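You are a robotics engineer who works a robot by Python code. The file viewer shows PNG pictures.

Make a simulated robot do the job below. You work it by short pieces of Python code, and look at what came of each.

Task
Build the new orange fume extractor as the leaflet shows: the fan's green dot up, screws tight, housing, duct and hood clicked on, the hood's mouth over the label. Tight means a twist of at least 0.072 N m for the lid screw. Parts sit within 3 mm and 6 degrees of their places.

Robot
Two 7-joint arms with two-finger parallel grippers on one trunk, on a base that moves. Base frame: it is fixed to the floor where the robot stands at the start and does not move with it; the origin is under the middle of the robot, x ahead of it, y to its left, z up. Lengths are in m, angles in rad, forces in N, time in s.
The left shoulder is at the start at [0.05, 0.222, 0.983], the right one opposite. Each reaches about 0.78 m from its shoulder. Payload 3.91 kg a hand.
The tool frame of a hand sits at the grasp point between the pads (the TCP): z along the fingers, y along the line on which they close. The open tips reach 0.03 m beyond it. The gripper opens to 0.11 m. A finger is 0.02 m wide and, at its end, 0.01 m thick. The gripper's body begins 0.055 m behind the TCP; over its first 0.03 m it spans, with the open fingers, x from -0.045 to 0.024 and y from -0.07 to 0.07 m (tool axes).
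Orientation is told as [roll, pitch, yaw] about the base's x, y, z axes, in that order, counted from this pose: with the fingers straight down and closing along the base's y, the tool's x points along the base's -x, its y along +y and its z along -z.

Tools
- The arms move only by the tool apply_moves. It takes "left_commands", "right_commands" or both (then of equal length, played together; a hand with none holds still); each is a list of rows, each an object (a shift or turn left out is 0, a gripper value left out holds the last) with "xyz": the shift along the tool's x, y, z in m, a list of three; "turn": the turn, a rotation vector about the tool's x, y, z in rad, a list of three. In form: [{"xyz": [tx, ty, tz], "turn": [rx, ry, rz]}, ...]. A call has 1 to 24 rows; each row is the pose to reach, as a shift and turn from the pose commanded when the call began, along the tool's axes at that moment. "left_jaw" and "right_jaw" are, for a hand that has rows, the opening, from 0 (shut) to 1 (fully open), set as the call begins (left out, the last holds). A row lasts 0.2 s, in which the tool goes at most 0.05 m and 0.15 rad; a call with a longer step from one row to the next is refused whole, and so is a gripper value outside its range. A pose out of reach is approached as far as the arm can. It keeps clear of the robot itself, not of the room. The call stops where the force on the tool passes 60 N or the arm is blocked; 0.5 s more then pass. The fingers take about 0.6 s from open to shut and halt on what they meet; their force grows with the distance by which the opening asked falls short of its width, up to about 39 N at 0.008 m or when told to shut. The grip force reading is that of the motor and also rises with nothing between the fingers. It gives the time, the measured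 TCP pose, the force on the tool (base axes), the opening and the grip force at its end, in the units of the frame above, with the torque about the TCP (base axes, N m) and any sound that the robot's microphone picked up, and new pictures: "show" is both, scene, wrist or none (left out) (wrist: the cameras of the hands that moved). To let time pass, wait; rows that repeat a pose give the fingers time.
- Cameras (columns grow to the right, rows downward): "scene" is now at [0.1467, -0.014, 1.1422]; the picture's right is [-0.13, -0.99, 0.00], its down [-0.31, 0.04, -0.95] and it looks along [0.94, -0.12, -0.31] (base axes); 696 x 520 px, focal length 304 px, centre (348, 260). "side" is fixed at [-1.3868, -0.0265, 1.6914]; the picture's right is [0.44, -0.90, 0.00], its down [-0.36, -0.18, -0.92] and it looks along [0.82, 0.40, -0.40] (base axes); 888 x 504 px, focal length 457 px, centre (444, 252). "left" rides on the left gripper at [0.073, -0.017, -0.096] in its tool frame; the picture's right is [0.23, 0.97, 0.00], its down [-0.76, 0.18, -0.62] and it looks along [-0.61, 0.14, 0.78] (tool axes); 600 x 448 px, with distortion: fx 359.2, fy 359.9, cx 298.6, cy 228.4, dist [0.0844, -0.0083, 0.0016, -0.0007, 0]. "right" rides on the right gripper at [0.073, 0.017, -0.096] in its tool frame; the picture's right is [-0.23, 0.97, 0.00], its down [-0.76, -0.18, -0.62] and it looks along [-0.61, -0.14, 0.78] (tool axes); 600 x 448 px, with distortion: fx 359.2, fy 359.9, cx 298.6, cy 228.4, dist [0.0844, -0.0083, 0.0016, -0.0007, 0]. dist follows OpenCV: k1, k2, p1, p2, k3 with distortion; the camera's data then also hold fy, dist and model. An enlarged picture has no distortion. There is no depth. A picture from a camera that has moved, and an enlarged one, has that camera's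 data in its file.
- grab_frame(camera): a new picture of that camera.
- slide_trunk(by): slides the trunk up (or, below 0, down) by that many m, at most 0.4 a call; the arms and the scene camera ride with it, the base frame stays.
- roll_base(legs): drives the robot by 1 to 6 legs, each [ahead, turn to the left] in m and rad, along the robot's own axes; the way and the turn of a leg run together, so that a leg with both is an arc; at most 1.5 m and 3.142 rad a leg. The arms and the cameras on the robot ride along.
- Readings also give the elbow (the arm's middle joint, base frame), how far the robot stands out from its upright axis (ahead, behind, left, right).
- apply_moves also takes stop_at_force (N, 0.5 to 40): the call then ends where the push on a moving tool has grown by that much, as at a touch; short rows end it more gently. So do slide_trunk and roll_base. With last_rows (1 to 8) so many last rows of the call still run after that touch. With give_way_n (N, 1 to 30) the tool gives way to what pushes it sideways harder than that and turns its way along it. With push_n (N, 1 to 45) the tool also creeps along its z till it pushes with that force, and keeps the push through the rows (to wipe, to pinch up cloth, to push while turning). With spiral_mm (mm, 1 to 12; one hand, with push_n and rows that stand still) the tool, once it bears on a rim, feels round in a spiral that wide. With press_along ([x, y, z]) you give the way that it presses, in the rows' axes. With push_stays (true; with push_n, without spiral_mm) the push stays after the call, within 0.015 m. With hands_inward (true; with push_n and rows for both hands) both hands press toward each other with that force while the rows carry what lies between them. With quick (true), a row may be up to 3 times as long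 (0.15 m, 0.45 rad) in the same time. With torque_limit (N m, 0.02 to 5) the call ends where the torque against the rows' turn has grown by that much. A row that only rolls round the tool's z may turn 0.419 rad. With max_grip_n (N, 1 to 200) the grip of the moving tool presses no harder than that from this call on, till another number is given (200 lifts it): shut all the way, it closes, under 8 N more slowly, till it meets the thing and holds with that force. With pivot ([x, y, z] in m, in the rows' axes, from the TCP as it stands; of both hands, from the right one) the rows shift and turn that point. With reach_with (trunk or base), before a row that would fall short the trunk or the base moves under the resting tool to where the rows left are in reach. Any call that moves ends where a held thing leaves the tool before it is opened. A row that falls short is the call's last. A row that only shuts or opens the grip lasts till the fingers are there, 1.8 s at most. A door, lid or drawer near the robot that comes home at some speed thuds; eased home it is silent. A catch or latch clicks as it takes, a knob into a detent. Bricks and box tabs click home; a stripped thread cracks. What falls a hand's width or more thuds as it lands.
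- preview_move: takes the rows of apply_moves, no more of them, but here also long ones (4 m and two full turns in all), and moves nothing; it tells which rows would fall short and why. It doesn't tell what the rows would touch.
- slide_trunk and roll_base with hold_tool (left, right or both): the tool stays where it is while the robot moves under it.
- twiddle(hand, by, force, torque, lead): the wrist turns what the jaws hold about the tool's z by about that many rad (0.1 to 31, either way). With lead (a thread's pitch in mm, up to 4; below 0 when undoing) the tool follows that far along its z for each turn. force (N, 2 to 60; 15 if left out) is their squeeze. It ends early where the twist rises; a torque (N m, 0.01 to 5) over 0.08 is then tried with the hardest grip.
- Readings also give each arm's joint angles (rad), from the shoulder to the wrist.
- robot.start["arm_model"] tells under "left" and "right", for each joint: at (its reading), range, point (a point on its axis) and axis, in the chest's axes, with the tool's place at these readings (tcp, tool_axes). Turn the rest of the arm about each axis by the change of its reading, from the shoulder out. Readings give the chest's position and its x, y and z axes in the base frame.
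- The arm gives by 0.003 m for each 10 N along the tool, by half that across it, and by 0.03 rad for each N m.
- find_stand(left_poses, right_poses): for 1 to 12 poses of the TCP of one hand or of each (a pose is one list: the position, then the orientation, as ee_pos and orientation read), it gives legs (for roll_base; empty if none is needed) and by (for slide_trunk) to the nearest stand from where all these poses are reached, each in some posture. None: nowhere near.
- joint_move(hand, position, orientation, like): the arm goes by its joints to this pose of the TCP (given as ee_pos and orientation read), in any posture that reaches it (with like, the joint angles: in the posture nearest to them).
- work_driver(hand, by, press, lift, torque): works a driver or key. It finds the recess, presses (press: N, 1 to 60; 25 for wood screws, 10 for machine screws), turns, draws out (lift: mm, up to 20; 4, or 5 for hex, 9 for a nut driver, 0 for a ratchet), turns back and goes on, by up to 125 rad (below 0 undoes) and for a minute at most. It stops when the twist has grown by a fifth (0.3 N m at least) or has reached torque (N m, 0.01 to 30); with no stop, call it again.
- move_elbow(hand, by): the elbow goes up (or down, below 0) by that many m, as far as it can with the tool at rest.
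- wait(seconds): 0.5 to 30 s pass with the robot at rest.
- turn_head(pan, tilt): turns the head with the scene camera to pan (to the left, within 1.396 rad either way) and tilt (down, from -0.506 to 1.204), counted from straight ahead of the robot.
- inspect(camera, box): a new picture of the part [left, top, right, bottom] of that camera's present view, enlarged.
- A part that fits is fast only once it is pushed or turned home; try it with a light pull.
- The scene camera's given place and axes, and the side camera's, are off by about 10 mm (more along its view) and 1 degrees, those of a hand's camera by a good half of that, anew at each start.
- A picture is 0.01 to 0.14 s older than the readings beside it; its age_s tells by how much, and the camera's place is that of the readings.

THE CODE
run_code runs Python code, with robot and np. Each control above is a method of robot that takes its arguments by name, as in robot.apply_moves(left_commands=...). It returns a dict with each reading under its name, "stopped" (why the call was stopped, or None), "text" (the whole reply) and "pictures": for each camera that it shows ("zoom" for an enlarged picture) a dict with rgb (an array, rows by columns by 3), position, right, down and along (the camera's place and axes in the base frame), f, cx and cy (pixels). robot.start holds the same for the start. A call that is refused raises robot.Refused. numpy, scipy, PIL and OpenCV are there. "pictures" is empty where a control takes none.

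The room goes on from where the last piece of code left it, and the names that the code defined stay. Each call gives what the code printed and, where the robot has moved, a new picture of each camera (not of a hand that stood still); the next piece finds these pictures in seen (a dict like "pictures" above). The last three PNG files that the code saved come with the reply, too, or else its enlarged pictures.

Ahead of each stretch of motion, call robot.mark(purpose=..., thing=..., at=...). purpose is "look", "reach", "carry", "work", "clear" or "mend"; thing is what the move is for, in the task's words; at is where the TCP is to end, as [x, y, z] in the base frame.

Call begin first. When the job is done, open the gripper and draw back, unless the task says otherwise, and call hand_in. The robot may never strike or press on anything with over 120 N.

Request:
begin()

```text
The code runs in /workdir/runs/start0.
time: 0.0
left_ee_pos: [0.3411, 0.2153, 1.0648]
left_orientation: [0.0, -0.001, 0.002]
left_ft_force: [0.1, -0.1, 0.1]
left_ft_torque: [0.03, 0.01, 0.01]
left_grip_width: 0.1099
left_grasp_force: 0.0
left_joint angles: [-0.258, 2.45, 0.806, 1.784, 2.478, -1.676, 0.75]
left_elbow: [0.1216, 0.4029, 1.2077]
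right_ee_pos: [0.3929, -0.0926, 1.0891]
right_orientation: [0.0, 0.0, 0.001]
right_ft_force: [0.2, 0.6, 0.0]
right_ft_torque: [0.02, 0.01, -0.01]
right_grip_width: 0.1103
right_grasp_force: 0.0
right_joint angles: [2.185, 0.41, -1.422, 1.415, -1.026, 2.011, -1.967]
right_elbow: [0.277, -0.3237, 1.1445]
trunk travel left (down, up): [-0.225, 0.257]
robot x, y, heading: [-0.001, 0.0012, 0.004]
stands out: [0.438, 0.293, 0.475, 0.389]
chest position: [0.0007, 0.0002, 0.9819]
chest axes: [[1.0, 0.0, 0.0], [0.0, 1.0, 0.0], [0.0, 0.0, 1.0]]
head pan, tilt: [-0.131, 0.319]
at 0 s; pictures: scene, right, left, side
```

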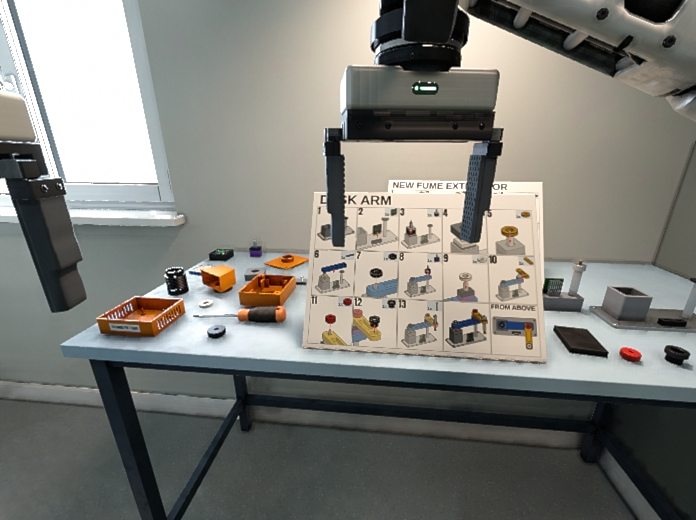

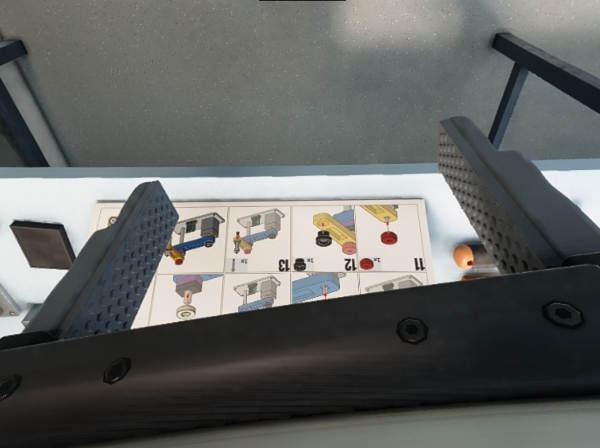

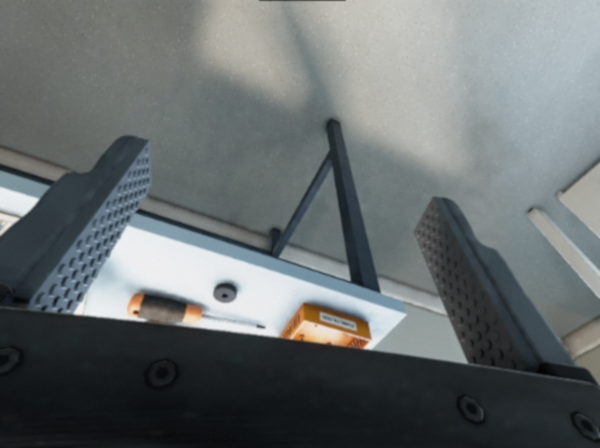

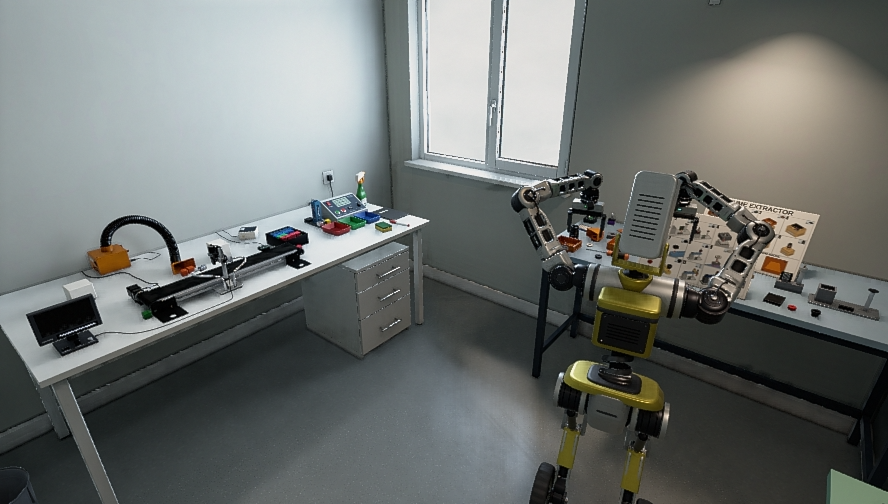

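```python
from PIL import Image
import os
def save(p, name):
    Image.fromarray(p['rgb']).save(name)
print(robot.start.keys())
print(robot.start['arm_model'])
r = robot.inspect(camera='side', box=[660,180,840,310]); save(r['pictures']['zoom'],'a.png')
r = robot.inspect(camera='scene', box=[80,220,320,380]); save(r['pictures']['zoom'],'b.png')
r = robot.inspect(camera='scene', box=[290,170,570,380]); save(r['pictures']['zoom'],'c.png')
print(r['text'])
print({k:v for k,v in r['pictures']['zoom'].items() if k!='rgb'}, r['pictures']['zoom']['rgb'].shape)
```

```text
dict_keys(['stopped', 'text', 'time', 'left_ee_pos', 'left_orientation', 'left_ft_force', 'left_ft_torque', 'left_grip_width', 'left_grasp_force', 'left_joint angles', 'left_elbow', 'right_ee_pos', 'right_orientation', 'right_ft_force', 'right_ft_torque', 'right_grip_width', 'right_grasp_force', 'right_joint angles', 'right_elbow', 'trunk travel left (down, up)', 'robot x, y, heading', 'stands out', 'chest position', 'chest axes', 'head pan, tilt', 'pictures', 'arm_model'])
{'left': {'at': [-0.25883, 2.45009, 0.80617, 1.78338, 2.47889, -1.67499, 0.75136], 'range': [[-1.15192, 2.96706], [-0.40143, 2.56563], [-2.56563, 2.56563], [0.03491, 2.51327], [-2.86234, 2.86234], [-2.00713, 2.00713], [-3.00197, 3.00197]], 'point': [[0.05, 0.1578, 0.0], [0.05, 0.2222, 0.0], [0.0676, 0.2792, 0.0665], [0.1244, 0.4009, 0.227], [0.1986, 0.3485, 0.2523], [0.3411, 0.2158, 0.2728], [0.3412, 0.2158, 0.2178]], 'axis': [[0.0, -1.0, 0.0], [0.9667, 0.0, -0.2559], [-0.1971, -0.6377, -0.7446], [0.5846, 0.5332, -0.6114], [-0.7276, 0.6779, -0.1045], [-0.6816, -0.7317, -0.0006], [-0.0007, -0.0001, 1.0]], 'slides': [False, False, False, False, False, False, False], 'tcp': [0.3413, 0.2158, 0.0828], 'tool_axes': [[-1.0, -0.0014, -0.0007], [-0.0014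, 1.0, 0.0001], [0.0007, 0.0001, -1.0]]}, 'right': {'at': [2.18445, 0.40945, -1.42227, 1.41546, -1.02678, 2.00992, -1.96664], 'range': [[-1.15192, 2.96706], [-0.40143, 2.56563], [-2.56563, 2.56563], [0.03491, 2.51327], [-2.86234, 2.86234], [-2.00713, 2.00713], [-3.00197, 3.00197]], 'point': [[0.05, -0.1578, 0.0], [0.05, -0.2222, 0.0], [0.117, -0.2578, 0.0472], [0.2779, -0.3226, 0.1642], [0.3243, -0.2563, 0.2127], [0.3928, -0.0928, 0.296], [0.3928, -0.0928, 0.241]], 'axis': [[0.0, -1.0, 0.0], [0.5758, 0.0, -0.8176], [0.75, -0.3981, 0.5282], [-0.6177, -0.1357, 0.7746], [0.3499, 0.8347, 0.4253], [-0.9223, 0.3864, 0.0004], [-0.0004, 0.0003, -1.0]], 'slides': [False, False, False, False, False, False, False], 'tcp': [0.3927, -0.0928, 0.106], 'tool_axes': [[-1.0, 0.0008, 0.0004], [0.0008, 1.0, 0.0002], [-0.0004, 0.0003, -1.0]]}}
2.48 times; it has an f, cx and cy of its own
{'position': array([ 0.1467, -0.014 ,  1.1422]), 'right': array([-0.1304, -0.9915,  0.    ]), 'down': array([-0.311 ,  0.0409, -0.9495]), 'along': array([ 0.9414, -0.1238, -0.3137]), 'f': 751.5, 'cx': 145.0, 'cy': 222.9, 'age_s': 0.044} (520, 696, 3)
at 0 s; pictures: a.png, b.png, c.png
```

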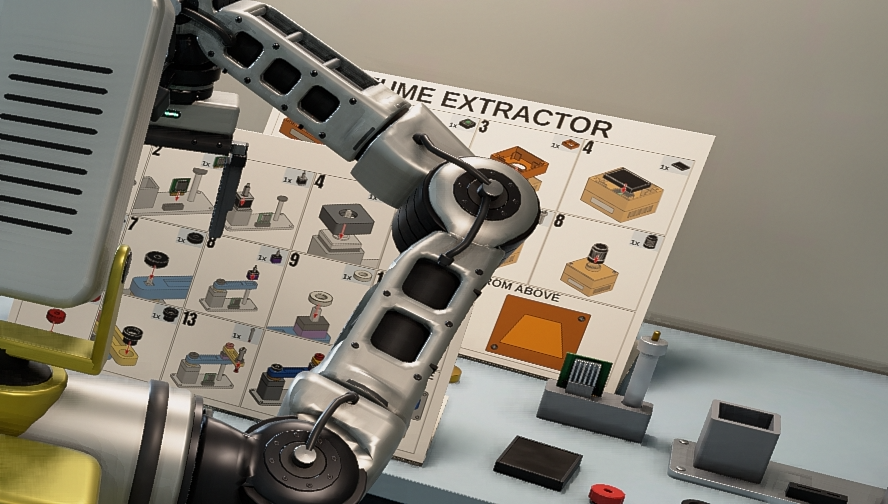

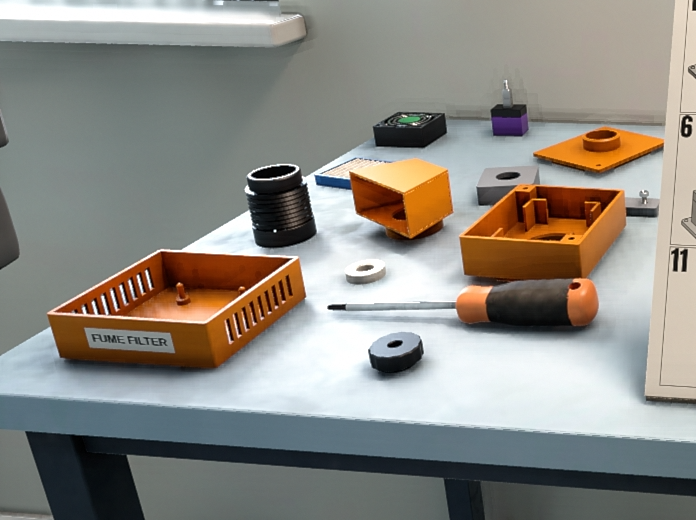

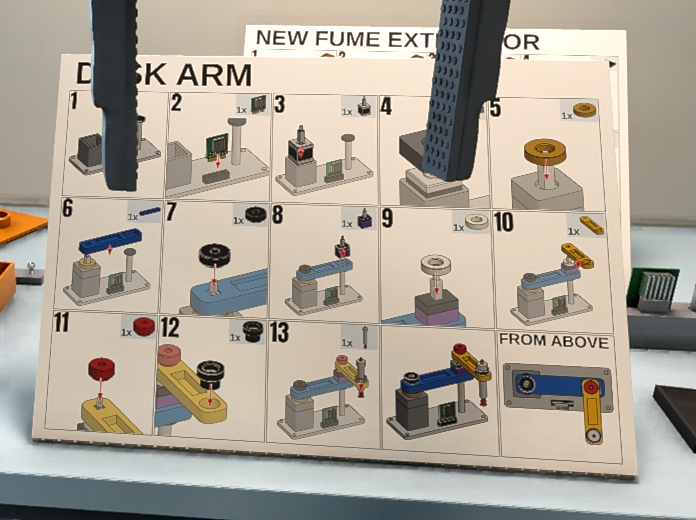

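```python
import cv2
from scipy.spatial.transform import Rotation as Rot
np.set_printoptions(precision=4, suppress=True, linewidth=150)
def ray(p,u,v):
    if p.get('dist') is not None and np.any(np.array(p['dist'])!=0):
        K=np.array([[p['f'],0,p['cx']],[0,p.get('fy',p['f']),p['cy']],[0,0,1.]])
        x,y=cv2.undistortPoints(np.array([[[u,v]]],float),K,np.array(p['dist'],float))[0,0]
    else:
        x=(u-p['cx'])/p['f']; y=(v-p['cy'])/p.get('fy',p['f'])
    d=np.array(p['along'])+x*np.array(p['right'])+y*np.array(p['down'])
    return np.array(p['position'],float), d/np.linalg.norm(d)
def onz(p,u,v,z):
    o,d=ray(p,u,v); return o+d*(z-o[2])/d[2]
def tri(*obs):
    A=np.zeros((3,3));b=np.zeros(3);rs=[]
    for p,u,v in obs:
        o,d=ray(p,u,v); M=np.eye(3)-np.outer(d,d); A+=M;b+=M@o; rs.append((o,M))
    X=np.linalg.solve(A,b)
    return X,[round(float(np.linalg.norm(M@(X-o))),4) for o,M in rs]
def proj(p,X):
    X=np.array(X,float); d=X-np.array(p['position'])
    x=d@np.array(p['right']);y=d@np.array(p['down']);z=d@np.array(p['along'])
    x=x/z;y=y/z
    if p.get('dist') is not None and np.any(np.array(p['dist'])!=0):
        k1,k2,p1,p2,k3=p['dist']; r2=x*x+y*y; f=1+k1*r2+k2*r2*r2+k3*r2**3
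        x,y=x*f+2*p1*x*y+p2*(r2+2*x*x), y*f+p1*(r2+2*y*y)+2*p2*x*y
    return np.array([p['cx']+p['f']*x,p['cy']+p.get('fy',p['f'])*y])
S0=robot.start['pictures']
for k in S0: print(k,{a:b for a,b in S0[k].items() if a!='rgb'})
print('corner',tri((S0['scene'],62,345),(S0['left'],406,312)))
print('knob',tri((S0['scene'],216,330),(S0['left'],226,292)))
print('leaflet br',tri((S0['scene'],546,362),(S0['right'],97,201)))
print('leaflet bl',tri((S0['scene'],303,347),(S0['right'],424,199)))
print('foam',tri((S0['scene'],580,340),(S0['right'],42,244)))
r = robot.inspect(camera='side', box=[540,190,660,280]); save(r['pictures']['zoom'],'a.png')
r = robot.inspect(camera='side', box=[60,200,220,300]); save(r['pictures']['zoom'],'b.png')
r = robot.inspect(camera='scene', box=[520,230,696,380]); save(r['pictures']['zoom'],'c.png')
```

```text
scene {'position': array([ 0.1467, -0.014 ,  1.1422]), 'right': array([-0.1304, -0.9915,  0.    ]), 'down': array([-0.311 ,  0.0409, -0.9495]), 'along': array([ 0.9414, -0.1238, -0.3137]), 'f': 303.5, 'cx': 348.0, 'cy': 260.0, 'age_s': 0.044}
right {'position': array([ 0.3202, -0.0753,  1.184 ]), 'right': array([0.2285, 0.9736, 0.0012]), 'down': array([ 0.762 , -0.1796,  0.6222]), 'along': array([ 0.6059, -0.1413, -0.7829]), 'f': 359.2, 'cx': 298.6, 'cy': 228.4, 'fy': 359.9, 'dist': array([ 0.0844, -0.0083,  0.0016, -0.0007,  0.    ]), 'model': 'radial', 'age_s': 0.029}
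left {'position': array([0.2684, 0.1986, 1.1602]), 'right': array([-0.2286,  0.9735, -0.0005]), 'down': array([0.7606, 0.179 , 0.624 ]), 'along': array([ 0.6076,  0.1423, -0.7814]), 'f': 359.2, 'cx': 298.6, 'cy': 228.4, 'fy': 359.9, 'dist': array([ 0.0844, -0.0083,  0.0016, -0.0007,  0.    ]), 'model': 'radial', 'age_s': 0.035}
side {'position': array([-1.3868, -0.0265,  1.6914]), 'right': array([ 0.4406, -0.8977,  0.    ]), 'down': array([-0.3592, -0.1763, -0.9165]), 'along': array([ 0.8227,  0.4038, -0.4001]), 'f': 456.8, 'cx': 444.0, 'cy': 252.0, 'age_s': 0.015}
corner (array([0.6674, 0.4439, 0.8203]), [0.0166, 0.0166])
knob (array([0.6876, 0.1804, 0.8178]), [0.0136, 0.0136])
leaflet br (array([ 0.4846, -0.3439,  0.8578]), [0.0082, 0.0082])
leaflet bl (array([0.5565, 0.0034, 0.8674]), [0.0011, 0.0011])
foam (array([ 0.5226, -0.4336,  0.862 ]), [0.0088, 0.0088])
at 0 s; pictures: a.png, b.png, c.png
```

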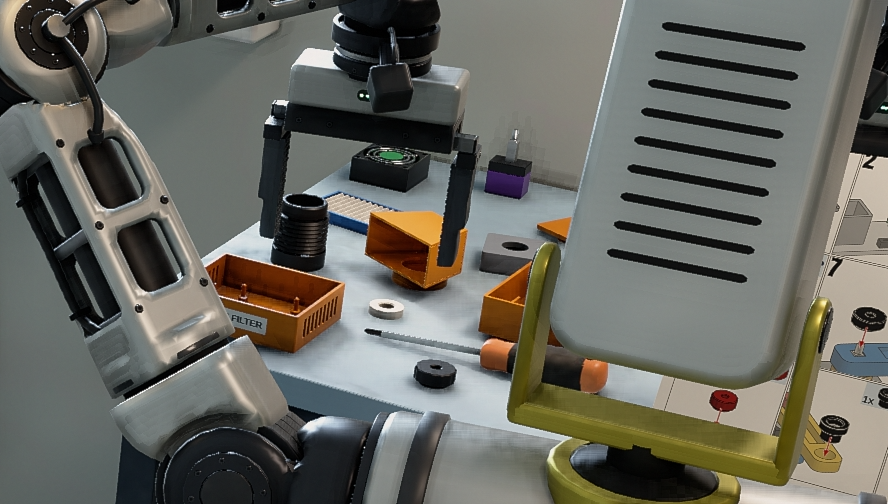

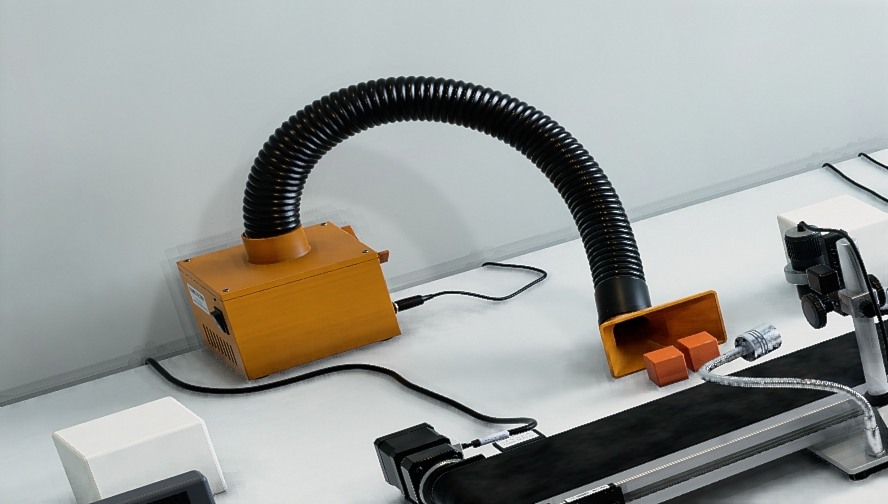

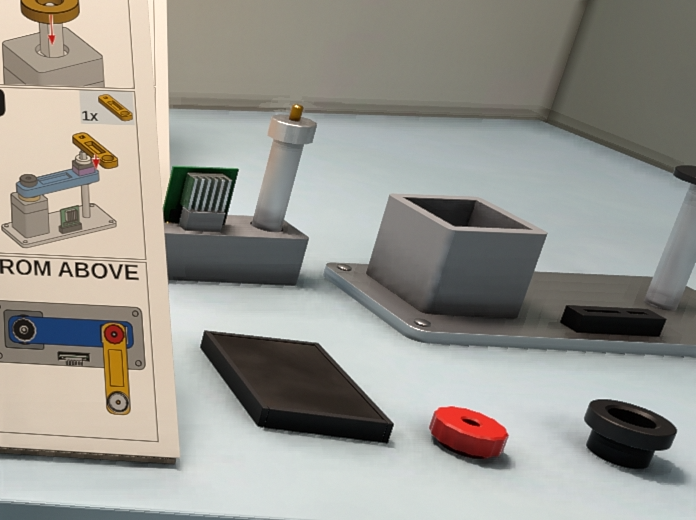

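```python
def Z(cam,box,name=None):
    r=robot.inspect(camera=cam,box=[int(b) for b in box]); p=r['pictures']['zoom']
    if name: save(p,name)
    return p
zs1=Z('side',[660,180,840,310]); zc1=Z('scene',[290,170,570,380]); zs2=Z('side',[540,190,660,280]); zc2=Z('scene',[80,220,320,380]); zc3=Z('scene',[520,230,696,380])
print('rear TR',tri((zs1,716,136),(zc1,626,30)))
print('front BR',tri((zs1,422,464),(zc1,638,476),(S0['right'],97,201)))
print('foam',tri((zs1,538,458),(zc3,296,380),(S0['right'],42,244)))
print('red',tri((zs1,607,491),(zc3,470,418)))
print('fan',tri((zs2,391,155),(zc2,409,119)))
print('duct top',tri((zs2,305,201),(zc2,274,172)))
print('knob',tri((zs2,435,367),(zc2,396,344),(S0['left'],226,292)))
print('tip',tri((zs2,365,331),(zc2,328,307),(S0['left'],265,327)))
print('washer',tri((zs2,386,304),(zc2,366,267)))
print('base corner',tri((zs2,295,351),(zc2,217,367)))
print('purple',tri((zs2,516,131),(zc2,507,81)))
for z in [0.84,0.85,0.86]:
  print(z)
  for n,(u,v) in dict(fl=(62,345),fr=(696,390),bl=(205,250),br=(653,264),lbl=(303,347),lbr=(546,362)).items(): print(n,onz(S0['scene'],u,v,z))
  print('rear BR',onz(zs1,612,393,z), 'rear mid',onz(zs1,462,356,z))
```

```text
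rear TR (array([ 0.8925, -0.6277,  1.0831]), [0.0037, 0.0037])
front BR (array([ 0.5136, -0.3837,  0.8181]), [0.0054, 0.0133, 0.0137])
foam (array([ 0.5566, -0.4839,  0.8251]), [0.0049, 0.0125, 0.0149])
red (array([ 0.5163, -0.5419,  0.8297]), [0.0077, 0.0077])
fan (array([1.2884, 0.3189, 0.8069]), [0.0096, 0.0096])
duct top (array([0.9737, 0.3527, 0.8523]), [0.0069, 0.0069])
knob (array([0.688 , 0.1819, 0.8189]), [0.0038, 0.0156, 0.014])
tip (array([0.7735, 0.2538, 0.8057]), [0.0028, 0.0145, 0.0133])
washer (array([0.9088, 0.2598, 0.7839]), [0.0033, 0.0033])
base corner (array([0.7379, 0.3092, 0.7931]), [0.0024, 0.0024])
purple (array([1.2765, 0.1938, 0.8557]), [0.0121, 0.0121])
0.84
fl [0.6562 0.4146 0.84  ]
fr [ 0.423  -0.5355  0.84  ]
bl [1.2308 0.352  0.84  ]
br [ 0.8936 -1.0512  0.84  ]
lbl [0.5963 0.004  0.84  ]
lbr [ 0.5057 -0.3755  0.84  ]
rear BR [ 0.7211 -0.5718  0.84  ] rear mid [ 0.7552 -0.4412  0.84  ]
0.85
fl [0.6393 0.4004 0.85  ]
fr [ 0.4139 -0.5182  0.85  ]
bl [1.1949 0.3399 0.85  ]
br [ 0.8689 -1.0169  0.85  ]
lbl [0.5814 0.0034 0.85  ]
lbr [ 0.4938 -0.3635  0.85  ]
rear BR [ 0.6964 -0.5653  0.85  ] rear mid [ 0.73   -0.4363  0.85  ]
0.86
fl [0.6225 0.3862 0.86  ]
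fr [ 0.4047 -0.501   0.86  ]
bl [1.159  0.3278 0.86  ]
br [ 0.8442 -0.9826  0.86  ]
lbl [0.5665 0.0028 0.86  ]
lbr [ 0.482  -0.3515  0.86  ]
rear BR [ 0.6716 -0.5589  0.86  ] rear mid [ 0.7049 -0.4315  0.86  ]
at 0 s; pictures: 010_zoom.png, 011_zoom.png, 012_zoom.png
```

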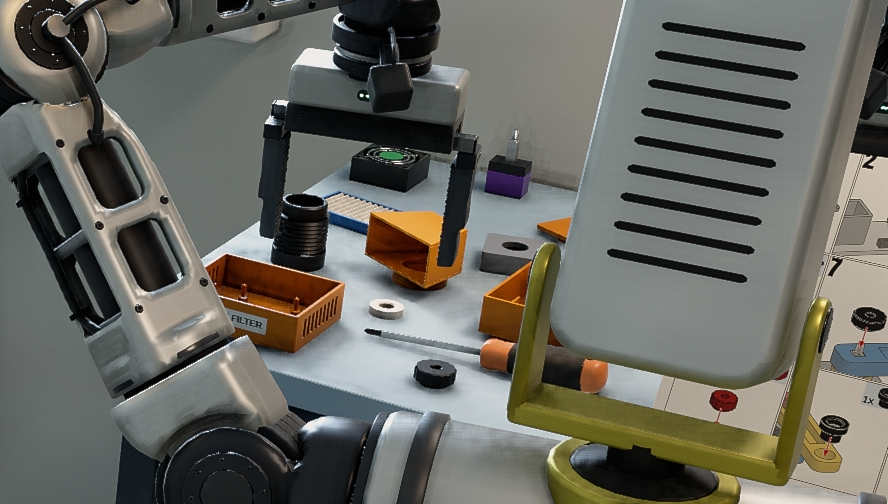

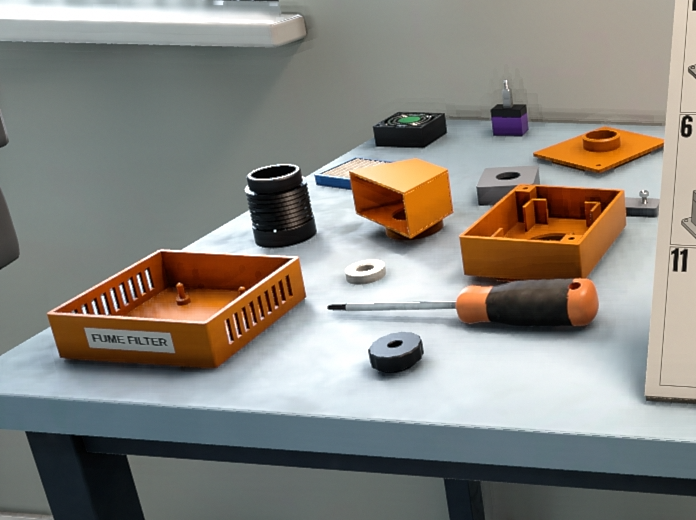

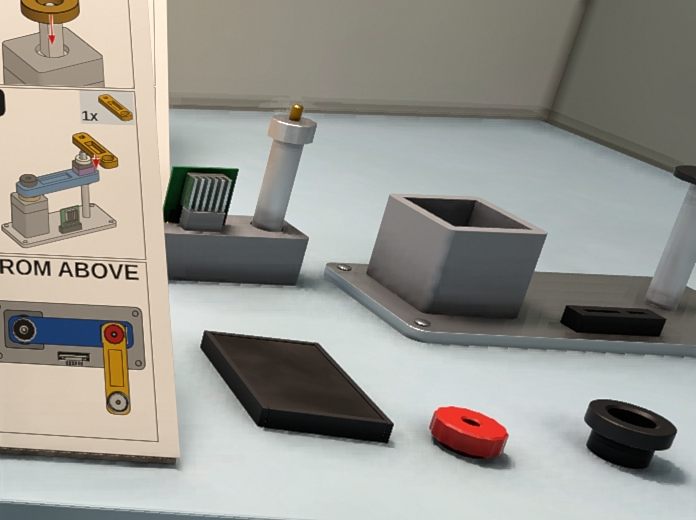

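```python
za=Z('side',[480,250,888,504],'a.png')
zb=Z('side',[380,120,660,400],'b.png')
zc=Z('scene',[0,150,400,520],'c.png')
print(robot.find_stand(left_poses=[[1.27,0.31,0.83,0,0,0]]))
print(robot.find_stand(right_poses=[[0.556,-0.484,0.83,0,0,0]]))
```

```text
{'stopped': None, 'text': 'legs: [[0.0, 0.738], [1.115, 0.0], [0.0, -2.309]]\nby: 0.0', 'legs': [[0.0, 0.738], [1.115, 0.0], [0.0, -2.309]], 'by': 0.0, 'pictures': {}}
{'stopped': None, 'text': 'legs: [[0.0, -0.785], [0.1061, 0.0], [0.0, 0.785]]\nby: 0.0', 'legs': [[0.0, -0.785], [0.1061, 0.0], [0.0, 0.785]], 'by': 0.0, 'pictures': {}}
at 0 s; pictures: scene, side, a.png, b.png, c.png
```

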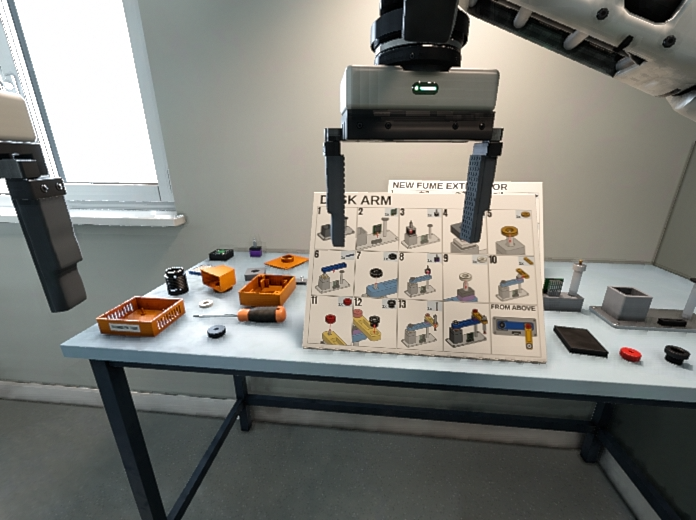

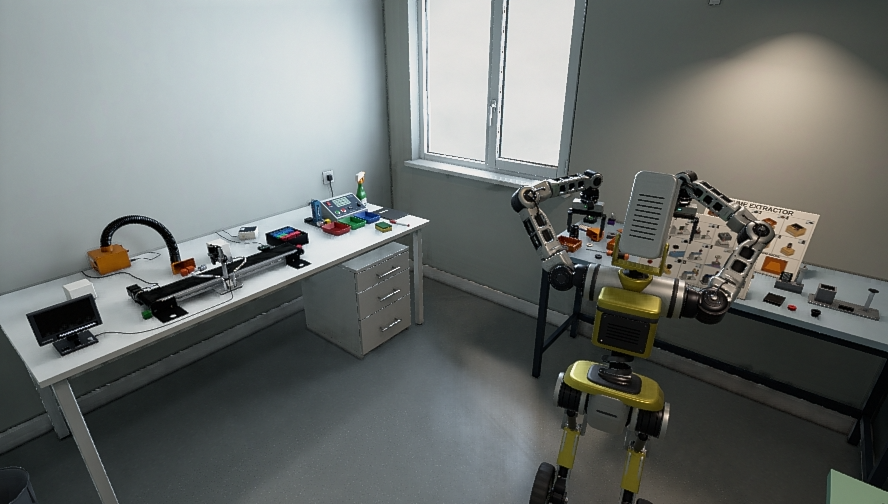

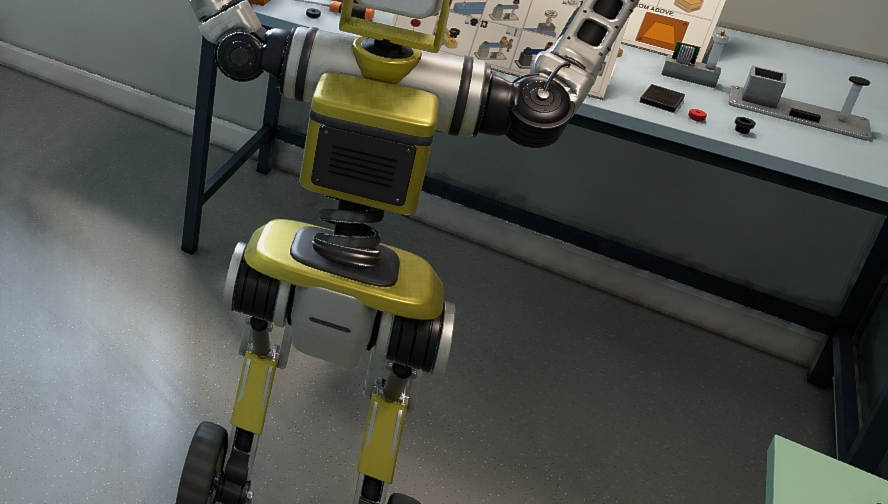

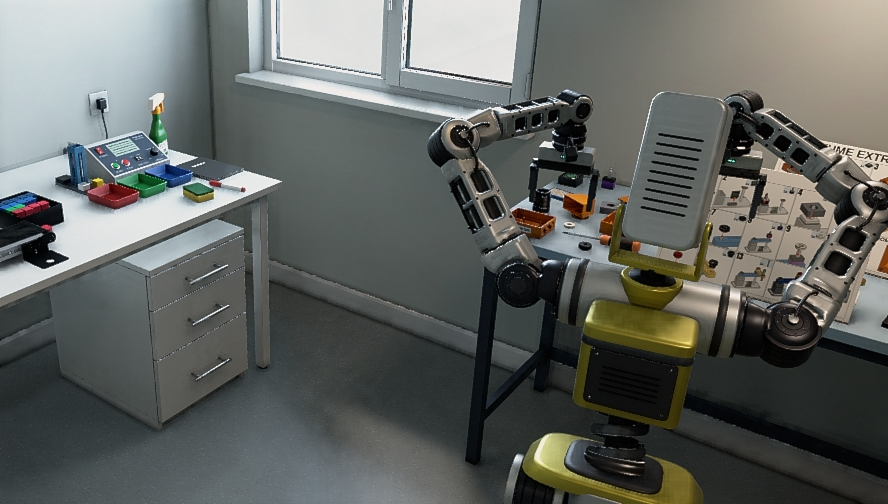

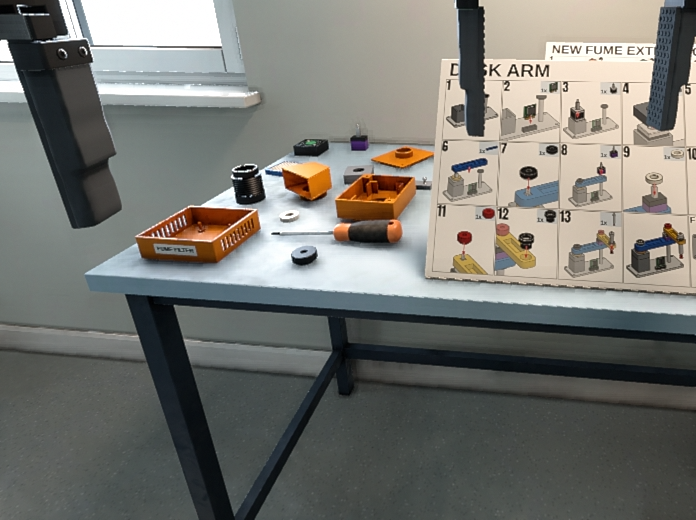

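```python
zt=0.815
A=onz(S0['scene'],62,345,zt);B=onz(S0['scene'],696,390,zt)
print(A,B,np.arctan2(-(A-B)[0],(A-B)[1]))
for n,(u,v) in dict(fl=(62,345),fr=(696,390),br=(653,264),lbl=(303,347),lbr=(546,362)).items(): print(n,onz(S0['scene'],u,v,zt))
print('side', onz(S0['side'],888,349,zt), onz(S0['side'],740,308,zt), onz(zs2,148,338,zt))
print('legs', onz(S0['side'],536,377,0),onz(S0['side'],573,337,0),onz(S0['side'],851,444,0), onz(S0['scene'],245,432,0), onz(S0['scene'],590,461,0))
print('wall', onz(S0['side'],425,276,0),onz(S0['side'],530,316,0),onz(S0['side'],845,432,0), onz(S0['scene'],0,402,0),onz(S0['scene'],300,428,0),onz(S0['scene'],570,450,0))
print('other table', onz(S0['side'],420,324,0),onz(S0['side'],361,358,0),onz(S0['side'],410,330,0))
print('green', onz(S0['side'],830,470,0.8),onz(S0['side'],830,470,0.5))
print('front TR', tri((zc1,612,60),(zs1,470,165)))
print('sill', tri((S0['scene'],183,217),(zb,535,125)))
th=-0.24; n=np.array([np.cos(th),np.sin(th),0]); t=np.array([-np.sin(th),np.cos(th),0])
def T(u,v,z): return u*n+v*t+np.array([0,0,z])
def vis(hu,hv,hz):
    out=''
    for zz in np.linspace(1.04,0.835,9):
        uu=0.887+0.48*(zz-0.82)
        for vv in np.linspace(0.035,-0.38,24):
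            # intersect with front plane u=0.607+0.44*(z-0.82)
            d=np.array([uu-hu,vv-hv,zz-hz]); s=(0.607+0.44*(hz-0.82)-hu)/(d[0]-0.44*d[2])
            P=np.array([hu,hv,hz])+s*d
            out+='#' if (P[2]<1.09 and -0.262<P[1]<0.154) else '.'
        out+='\n'
    return out
for h in [(0.4,-0.35,1.39),(0.5,-0.35,1.39),(0.4,-0.5,1.39),(0.5,-0.45,1.39),(0.5,-0.1,1.39),(0.5,-0.5,1.2)]:
    print(h);print(vis(*h))
```

```text
[0.6983 0.45   0.815 ] [ 0.4459 -0.5786  0.815 ] -0.2406766987678447
fl [0.6983 0.45   0.815 ]
fr [ 0.4459 -0.5786  0.815 ]
br [ 0.9554 -1.137   0.815 ]
lbl [0.6335 0.0055 0.815 ]
lbr [ 0.5354 -0.4054  0.815 ]
side [ 0.3443 -0.7724  0.815 ] [ 0.4331 -0.3677  0.815 ] [0.6528 0.4191 0.815 ]
legs [ 0.7262  0.4276 -0.    ] [1.2224 0.3217 0.    ] [ 0.9054 -1.0391  0.    ] [1.232  0.3023 0.    ] [ 0.9119 -1.0893  0.    ]
wall [1.5771 1.6031 0.    ] [1.3505 0.6459 0.    ] [ 0.986  -1.0346  0.    ] [1.5714 1.5415 0.    ] [1.2216 0.0617 0.    ] [ 0.9659 -1.0497  0.    ]
other table [0.9208 1.2879 0.    ] [0.433  1.4254 0.    ] [0.8272 1.3121 0.    ]
green [-0.2973 -0.4937  0.8   ] [ 0.0694 -0.6509  0.5   ]
front TR (array([ 0.5952, -0.3727,  1.096 ]), [0.0063, 0.0063])
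sill (array([1.3987, 0.4737, 0.9259]), [0.0044, 0.0044])
(0.4, -0.35, 1.39)
........................
........................
........................
........................
........................
........................
##############..........
##############..........
##############..........

(0.5, -0.35, 1.39)
........................
........................
........................
........................
........................
........................
........................
........................
#############...........

(0.4, -0.5, 1.39)
........................
........................
........................
........................
........................
........................
#########...............
#########...............
#########...............

(0.5, -0.45, 1.39)
........................
........................
........................
........................
........................
........................
........................
........................
#########...............

(0.5, -0.1, 1.39)
........................
........................
........................
........................
........................
........................
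........................
........................
########################

(0.5, -0.5, 1.2)
........................
........................
........................
###.....................
###.....................
###.....................
###.....................
###.....................
###.....................
at 0 s; pictures: none, as the robot has not moved
```

```python
def endpose(legs,p=(0,0,0)):
    x,y,h=p
    for s,a in legs:
        c=s*(np.sinc(a/2/np.pi))
        x+=c*np.cos(h+a/2);y+=c*np.sin(h+a/2);h+=a
    return np.array([x,y,h])
for u,v in [(0.8,-0.6),(0.85,-0.6),(0.9,-0.6),(0.95,-0.6),(1.0,-0.6),(1.05,-0.6),(0.9,0.2),(0.95,0.2),(1.0,0.2),(1.1,0.1)]:
    P=T(u,v,0.84)
    r=robot.find_stand(right_poses=[[*P,0,0,th]])
    if r.get('legs') is None: print(u,v,r['text']); continue
    e=endpose(r['legs'],robot.start['robot x, y, heading']); E=np.array([e[0],e[1],0])
    print(u,v,'->',round(E@n,3),round(E@t,3),round(e[2]-th,3),r['by'])
```

```text
0.8 -0.6 -> 0.344 -0.145 0.244 0.0
0.85 -0.6 -> 0.362 -0.218 0.244 0.0
0.9 -0.6 -> 0.417 -0.127 0.244 0.0
0.95 -0.6 -> 0.398 -0.363 0.244 0.0
1.0 -0.6 -> 0.453 -0.272 0.244 -0.1
1.05 -0.6 -> 0.417 -0.436 0.768 -0.1
0.9 0.2 -> 0.399 0.255 0.244 0.0
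0.95 0.2 -> 0.399 0.255 0.244 0.0
1.0 0.2 -> 0.399 0.255 0.767 -0.1
1.1 0.1 -> 0.363 0.092 1.291 0.0
at 0 s; pictures: scene, side
```

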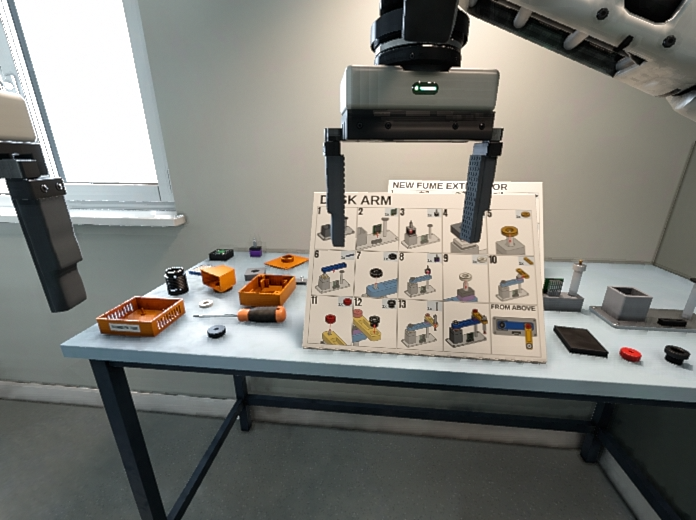

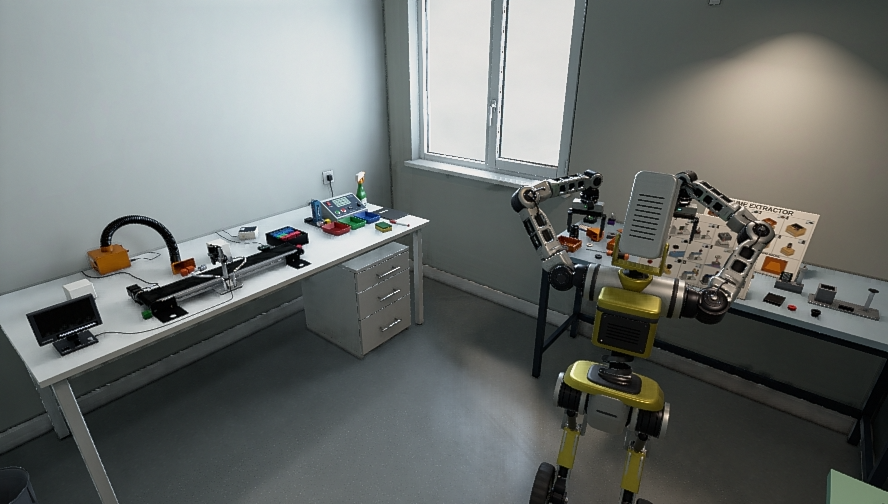

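```python
from scipy.optimize import least_squares
def two_arcs(p0,p1):
    f=lambda q: np.r_[(endpose([[q[0],q[1]],[q[0],q[2]]],p0)-np.array(p1))]
    d=np.array(p1[:2])-np.array(p0[:2]); a=np.arctan2(d[1],d[0])-p0[2]
    s=least_squares(f,[np.linalg.norm(d)/2,a,p1[2]-p0[2]-a]).x
    return [[float(s[0]),float(s[1])],[float(s[0]),float(s[2])]]
G=T(0.33,-0.12,0)
legs=two_arcs(robot.start['robot x, y, heading'],[G[0],G[1],th]); print(legs)
robot.mark(purpose='look',thing='leaflet',at=[0.66,-0.38,1.34])
r=robot.slide_trunk(by=0.25); print(r['text'])
r=robot.roll_base(legs=legs); print(r['text'])
r=robot.turn_head(pan=-0.1,tilt=0.8); print(r['text'])
ST=r
```

```text
[[0.18347550161346915, -1.064863357089197], [0.18347550161346915, 0.8208633570891971]]
time: 3.6
left_ee_pos: [0.3427, 0.2157, 1.3148]
left_orientation: [0.0, -0.001, 0.002]
left_ft_force: [-0.4, 0.8, -0.4]
left_ft_torque: [0.02, -0.02, 0.01]
left_grip_width: 0.1099
left_grasp_force: 0.0
left_joint angles: [-0.257, 2.452, 0.805, 1.778, 2.482, -1.677, 0.749]
left_elbow: [0.1252, 0.3996, 1.4603]
right_ee_pos: [0.3936, -0.0932, 1.3378]
right_orientation: [0.0, 0.0, -0.001]
right_ft_force: [0.6, -0.3, -0.2]
right_ft_torque: [0.04, 0.01, 0.02]
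right_grip_width: 0.1103
right_grasp_force: 0.1
right_joint angles: [2.187, 0.408, -1.422, 1.412, -1.025, 2.012, -1.967]
right_elbow: [0.2803, -0.3195, 1.3988]
trunk travel left (down, up): [-0.475, 0.007]
robot x, y, heading: [-0.001, 0.0012, 0.004]
stands out: [0.438, 0.293, 0.475, 0.388]
chest position: [0.0004, 0.0005, 1.2305]
chest axes: [[1.0, 0.0, 0.0], [0.0, 1.0, 0.0], [0.0, 0.0, 1.0]]
head pan, tilt: [-0.131, 0.319]
time: 9.2
left_ee_pos: [0.677, -0.0619, 1.3159]
left_orientation: [0.0, 0.0, -0.221]
left_ft_force: [-0.6, -0.7, -0.2]
left_ft_torque: [0.04, 0.0, 0.02]
left_grip_width: 0.1099
left_grasp_force: 0.1
left_joint angles: [-0.257, 2.454, 0.805, 1.777, 2.484, -1.679, 0.747]
left_elbow: [0.5046, 0.1655, 1.4595]
right_ee_pos: [0.6598, -0.3723, 1.3398]
right_orientation: [0.001, -0.002, -0.221]
right_ft_force: [0.5, 0.1, 1.0]
right_ft_torque: [-0.04, -0.02, 0.02]
right_grip_width: 0.1103
right_grasp_force: 0.0
right_joint angles: [2.187, 0.407, -1.421, 1.408, -1.026, 2.014, -1.969]
right_elbow: [0.4966, -0.5694, 1.3961]
trunk travel left (down, up): [-0.473, 0.01]
robot x, y, heading: [0.2947, -0.1959, -0.225]
stands out: [0.438, 0.293, 0.474, 0.388]
chest position: [0.2959, -0.1969, 1.2299]
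chest axes: [[0.9757, -0.2192, -0.0001], [0.2192, 0.9757, -0.0001], [0.0001, 0.0001, 1.0]]
head pan, tilt: [-0.131, 0.319]
time: 10.5
left_ee_pos: [0.677, -0.0619, 1.316]
left_orientation: [0.0, 0.0, -0.221]
left_ft_force: [-0.1, 0.2, 0.7]
left_ft_torque: [-0.01, 0.02, -0.02]
left_grip_width: 0.1099
left_grasp_force: 0.3
left_joint angles: [-0.255, 2.454, 0.805, 1.777, 2.484, -1.679, 0.747]
left_elbow: [0.5035, 0.1686, 1.4565]
right_ee_pos: [0.6598, -0.3722, 1.34]
right_orientation: [0.001, -0.002, -0.221]
right_ft_force: [-0.1, -1.1, -0.4]
right_ft_torque: [0.01, 0.02, 0.03]
right_grip_width: 0.1103
right_grasp_force: 0.0
right_joint angles: [2.187, 0.407, -1.421, 1.408, -1.026, 2.014, -1.969]
right_elbow: [0.4966, -0.5694, 1.3961]
trunk travel left (down, up): [-0.473, 0.01]
robot x, y, heading: [0.2948, -0.1959, -0.223]
stands out: [0.438, 0.293, 0.474, 0.388]
chest position: [0.2959, -0.197, 1.2299]
chest axes: [[0.9757, -0.219, 0.0], [0.219, 0.9757, 0.0], [0.0, 0.0, 1.0]]
head pan, tilt: [-0.098, 0.798]
at 11 s; pictures: scene, right, left, side
```

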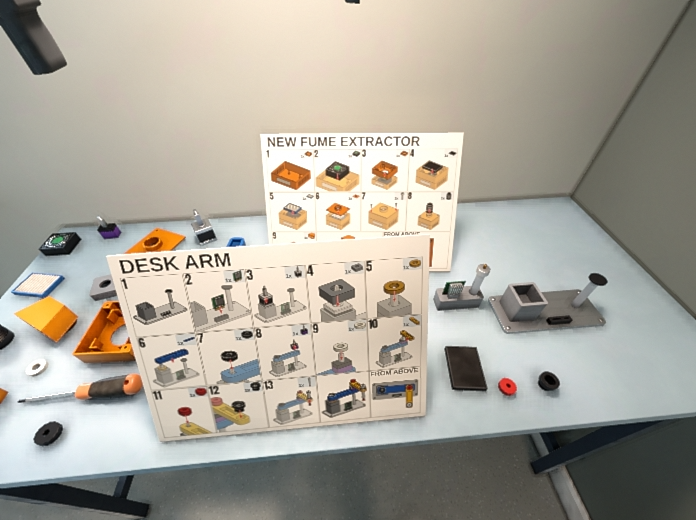

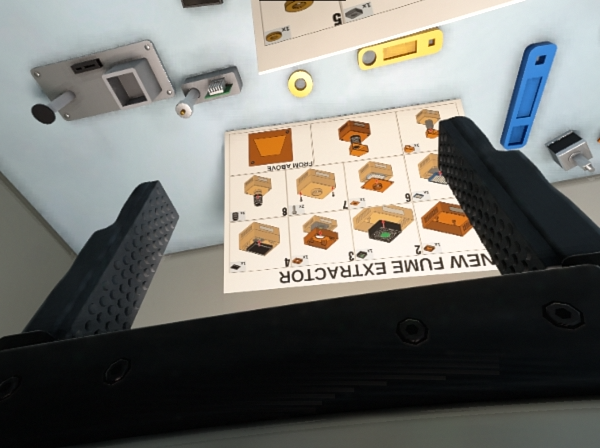

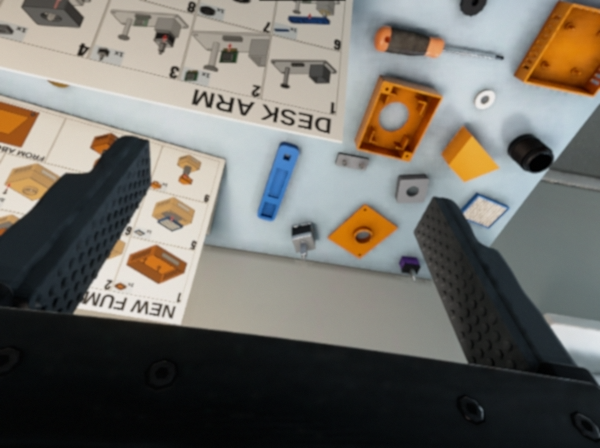

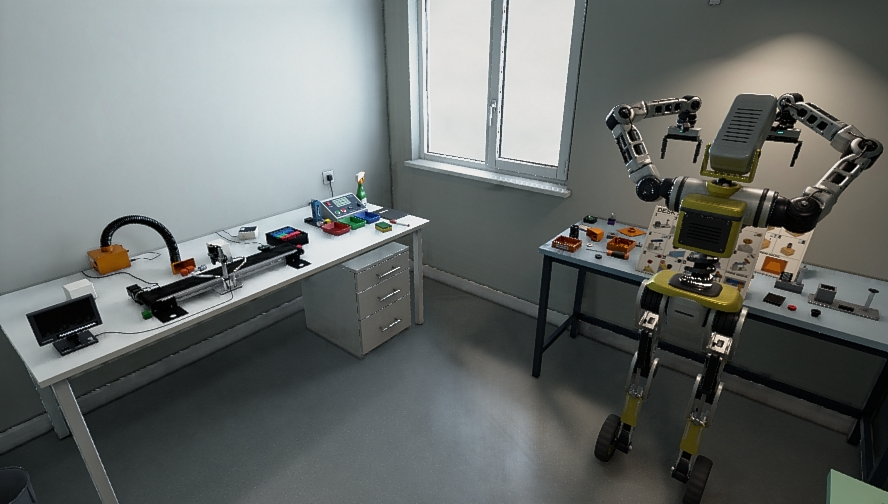

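```python
S1=dict(seen)
p=Z('scene',[260,140,370,235],'a.png')
p=Z('scene',[360,140,470,235],'b.png')
p=Z('right',[220,95,470,280]); Image.fromarray(p['rgb'][::-1,::-1]).save('c.png')
```

```text
at 11 s; pictures: a.png, b.png, c.png
```

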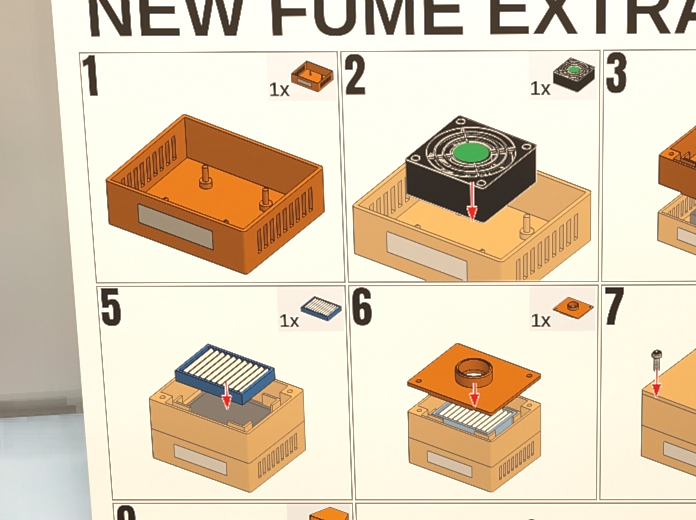

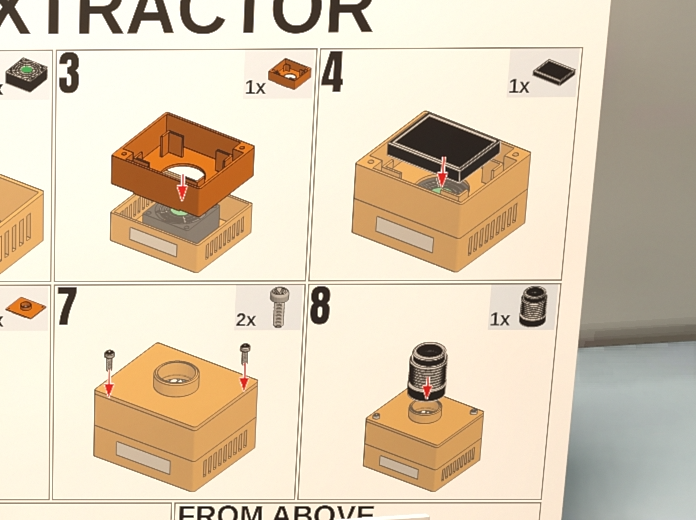

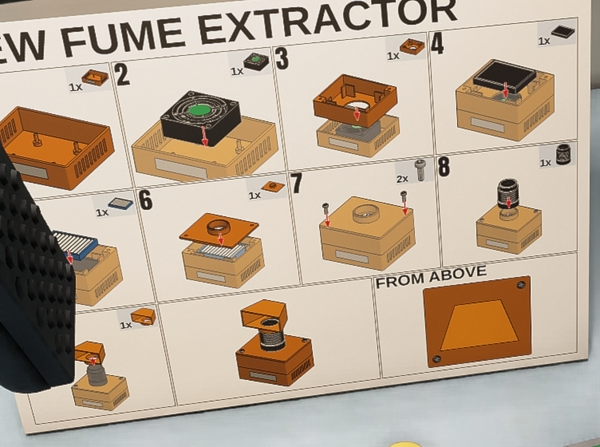

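```python
p=Z('right',[330,100,450,170]); Image.fromarray(p['rgb'][::-1,::-1]).save('a.png')
zr=Z('scene',[0,200,250,390],'b.png')
zl=Z('left',[320,0,600,290]); Image.fromarray(zl['rgb'][::-1,::-1]).save('c.png')
```

```text
at 11 s; pictures: a.png, b.png, c.png
```

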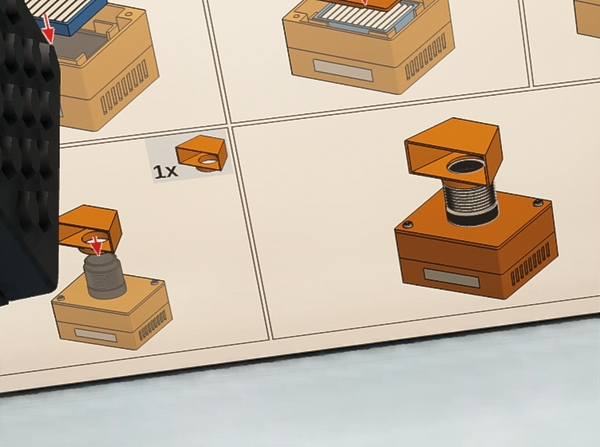

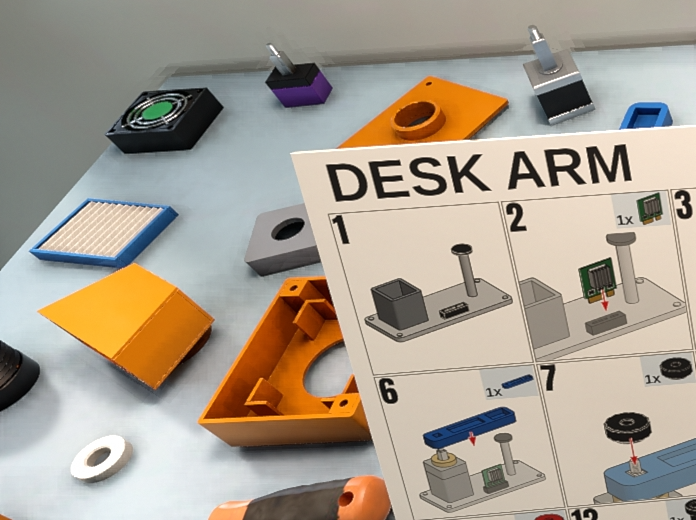

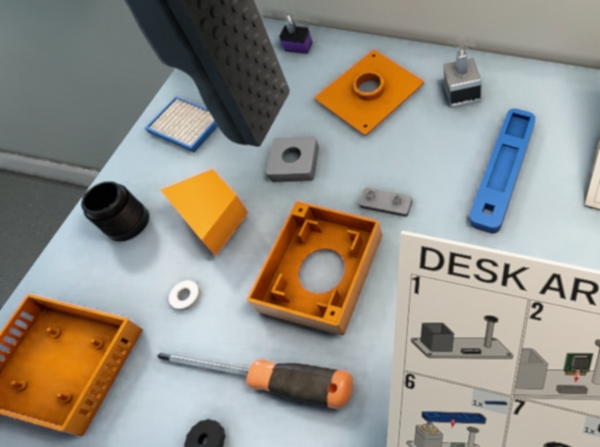

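```python
zf=Z('scene',[410,325,530,415],'a.png')
zfs=Z('side',[740,270,820,320],'b.png')
zls=Z('side',[535,205,665,280],'c.png')
```

```text
at 11 s; pictures: a.png, b.png, c.png
```

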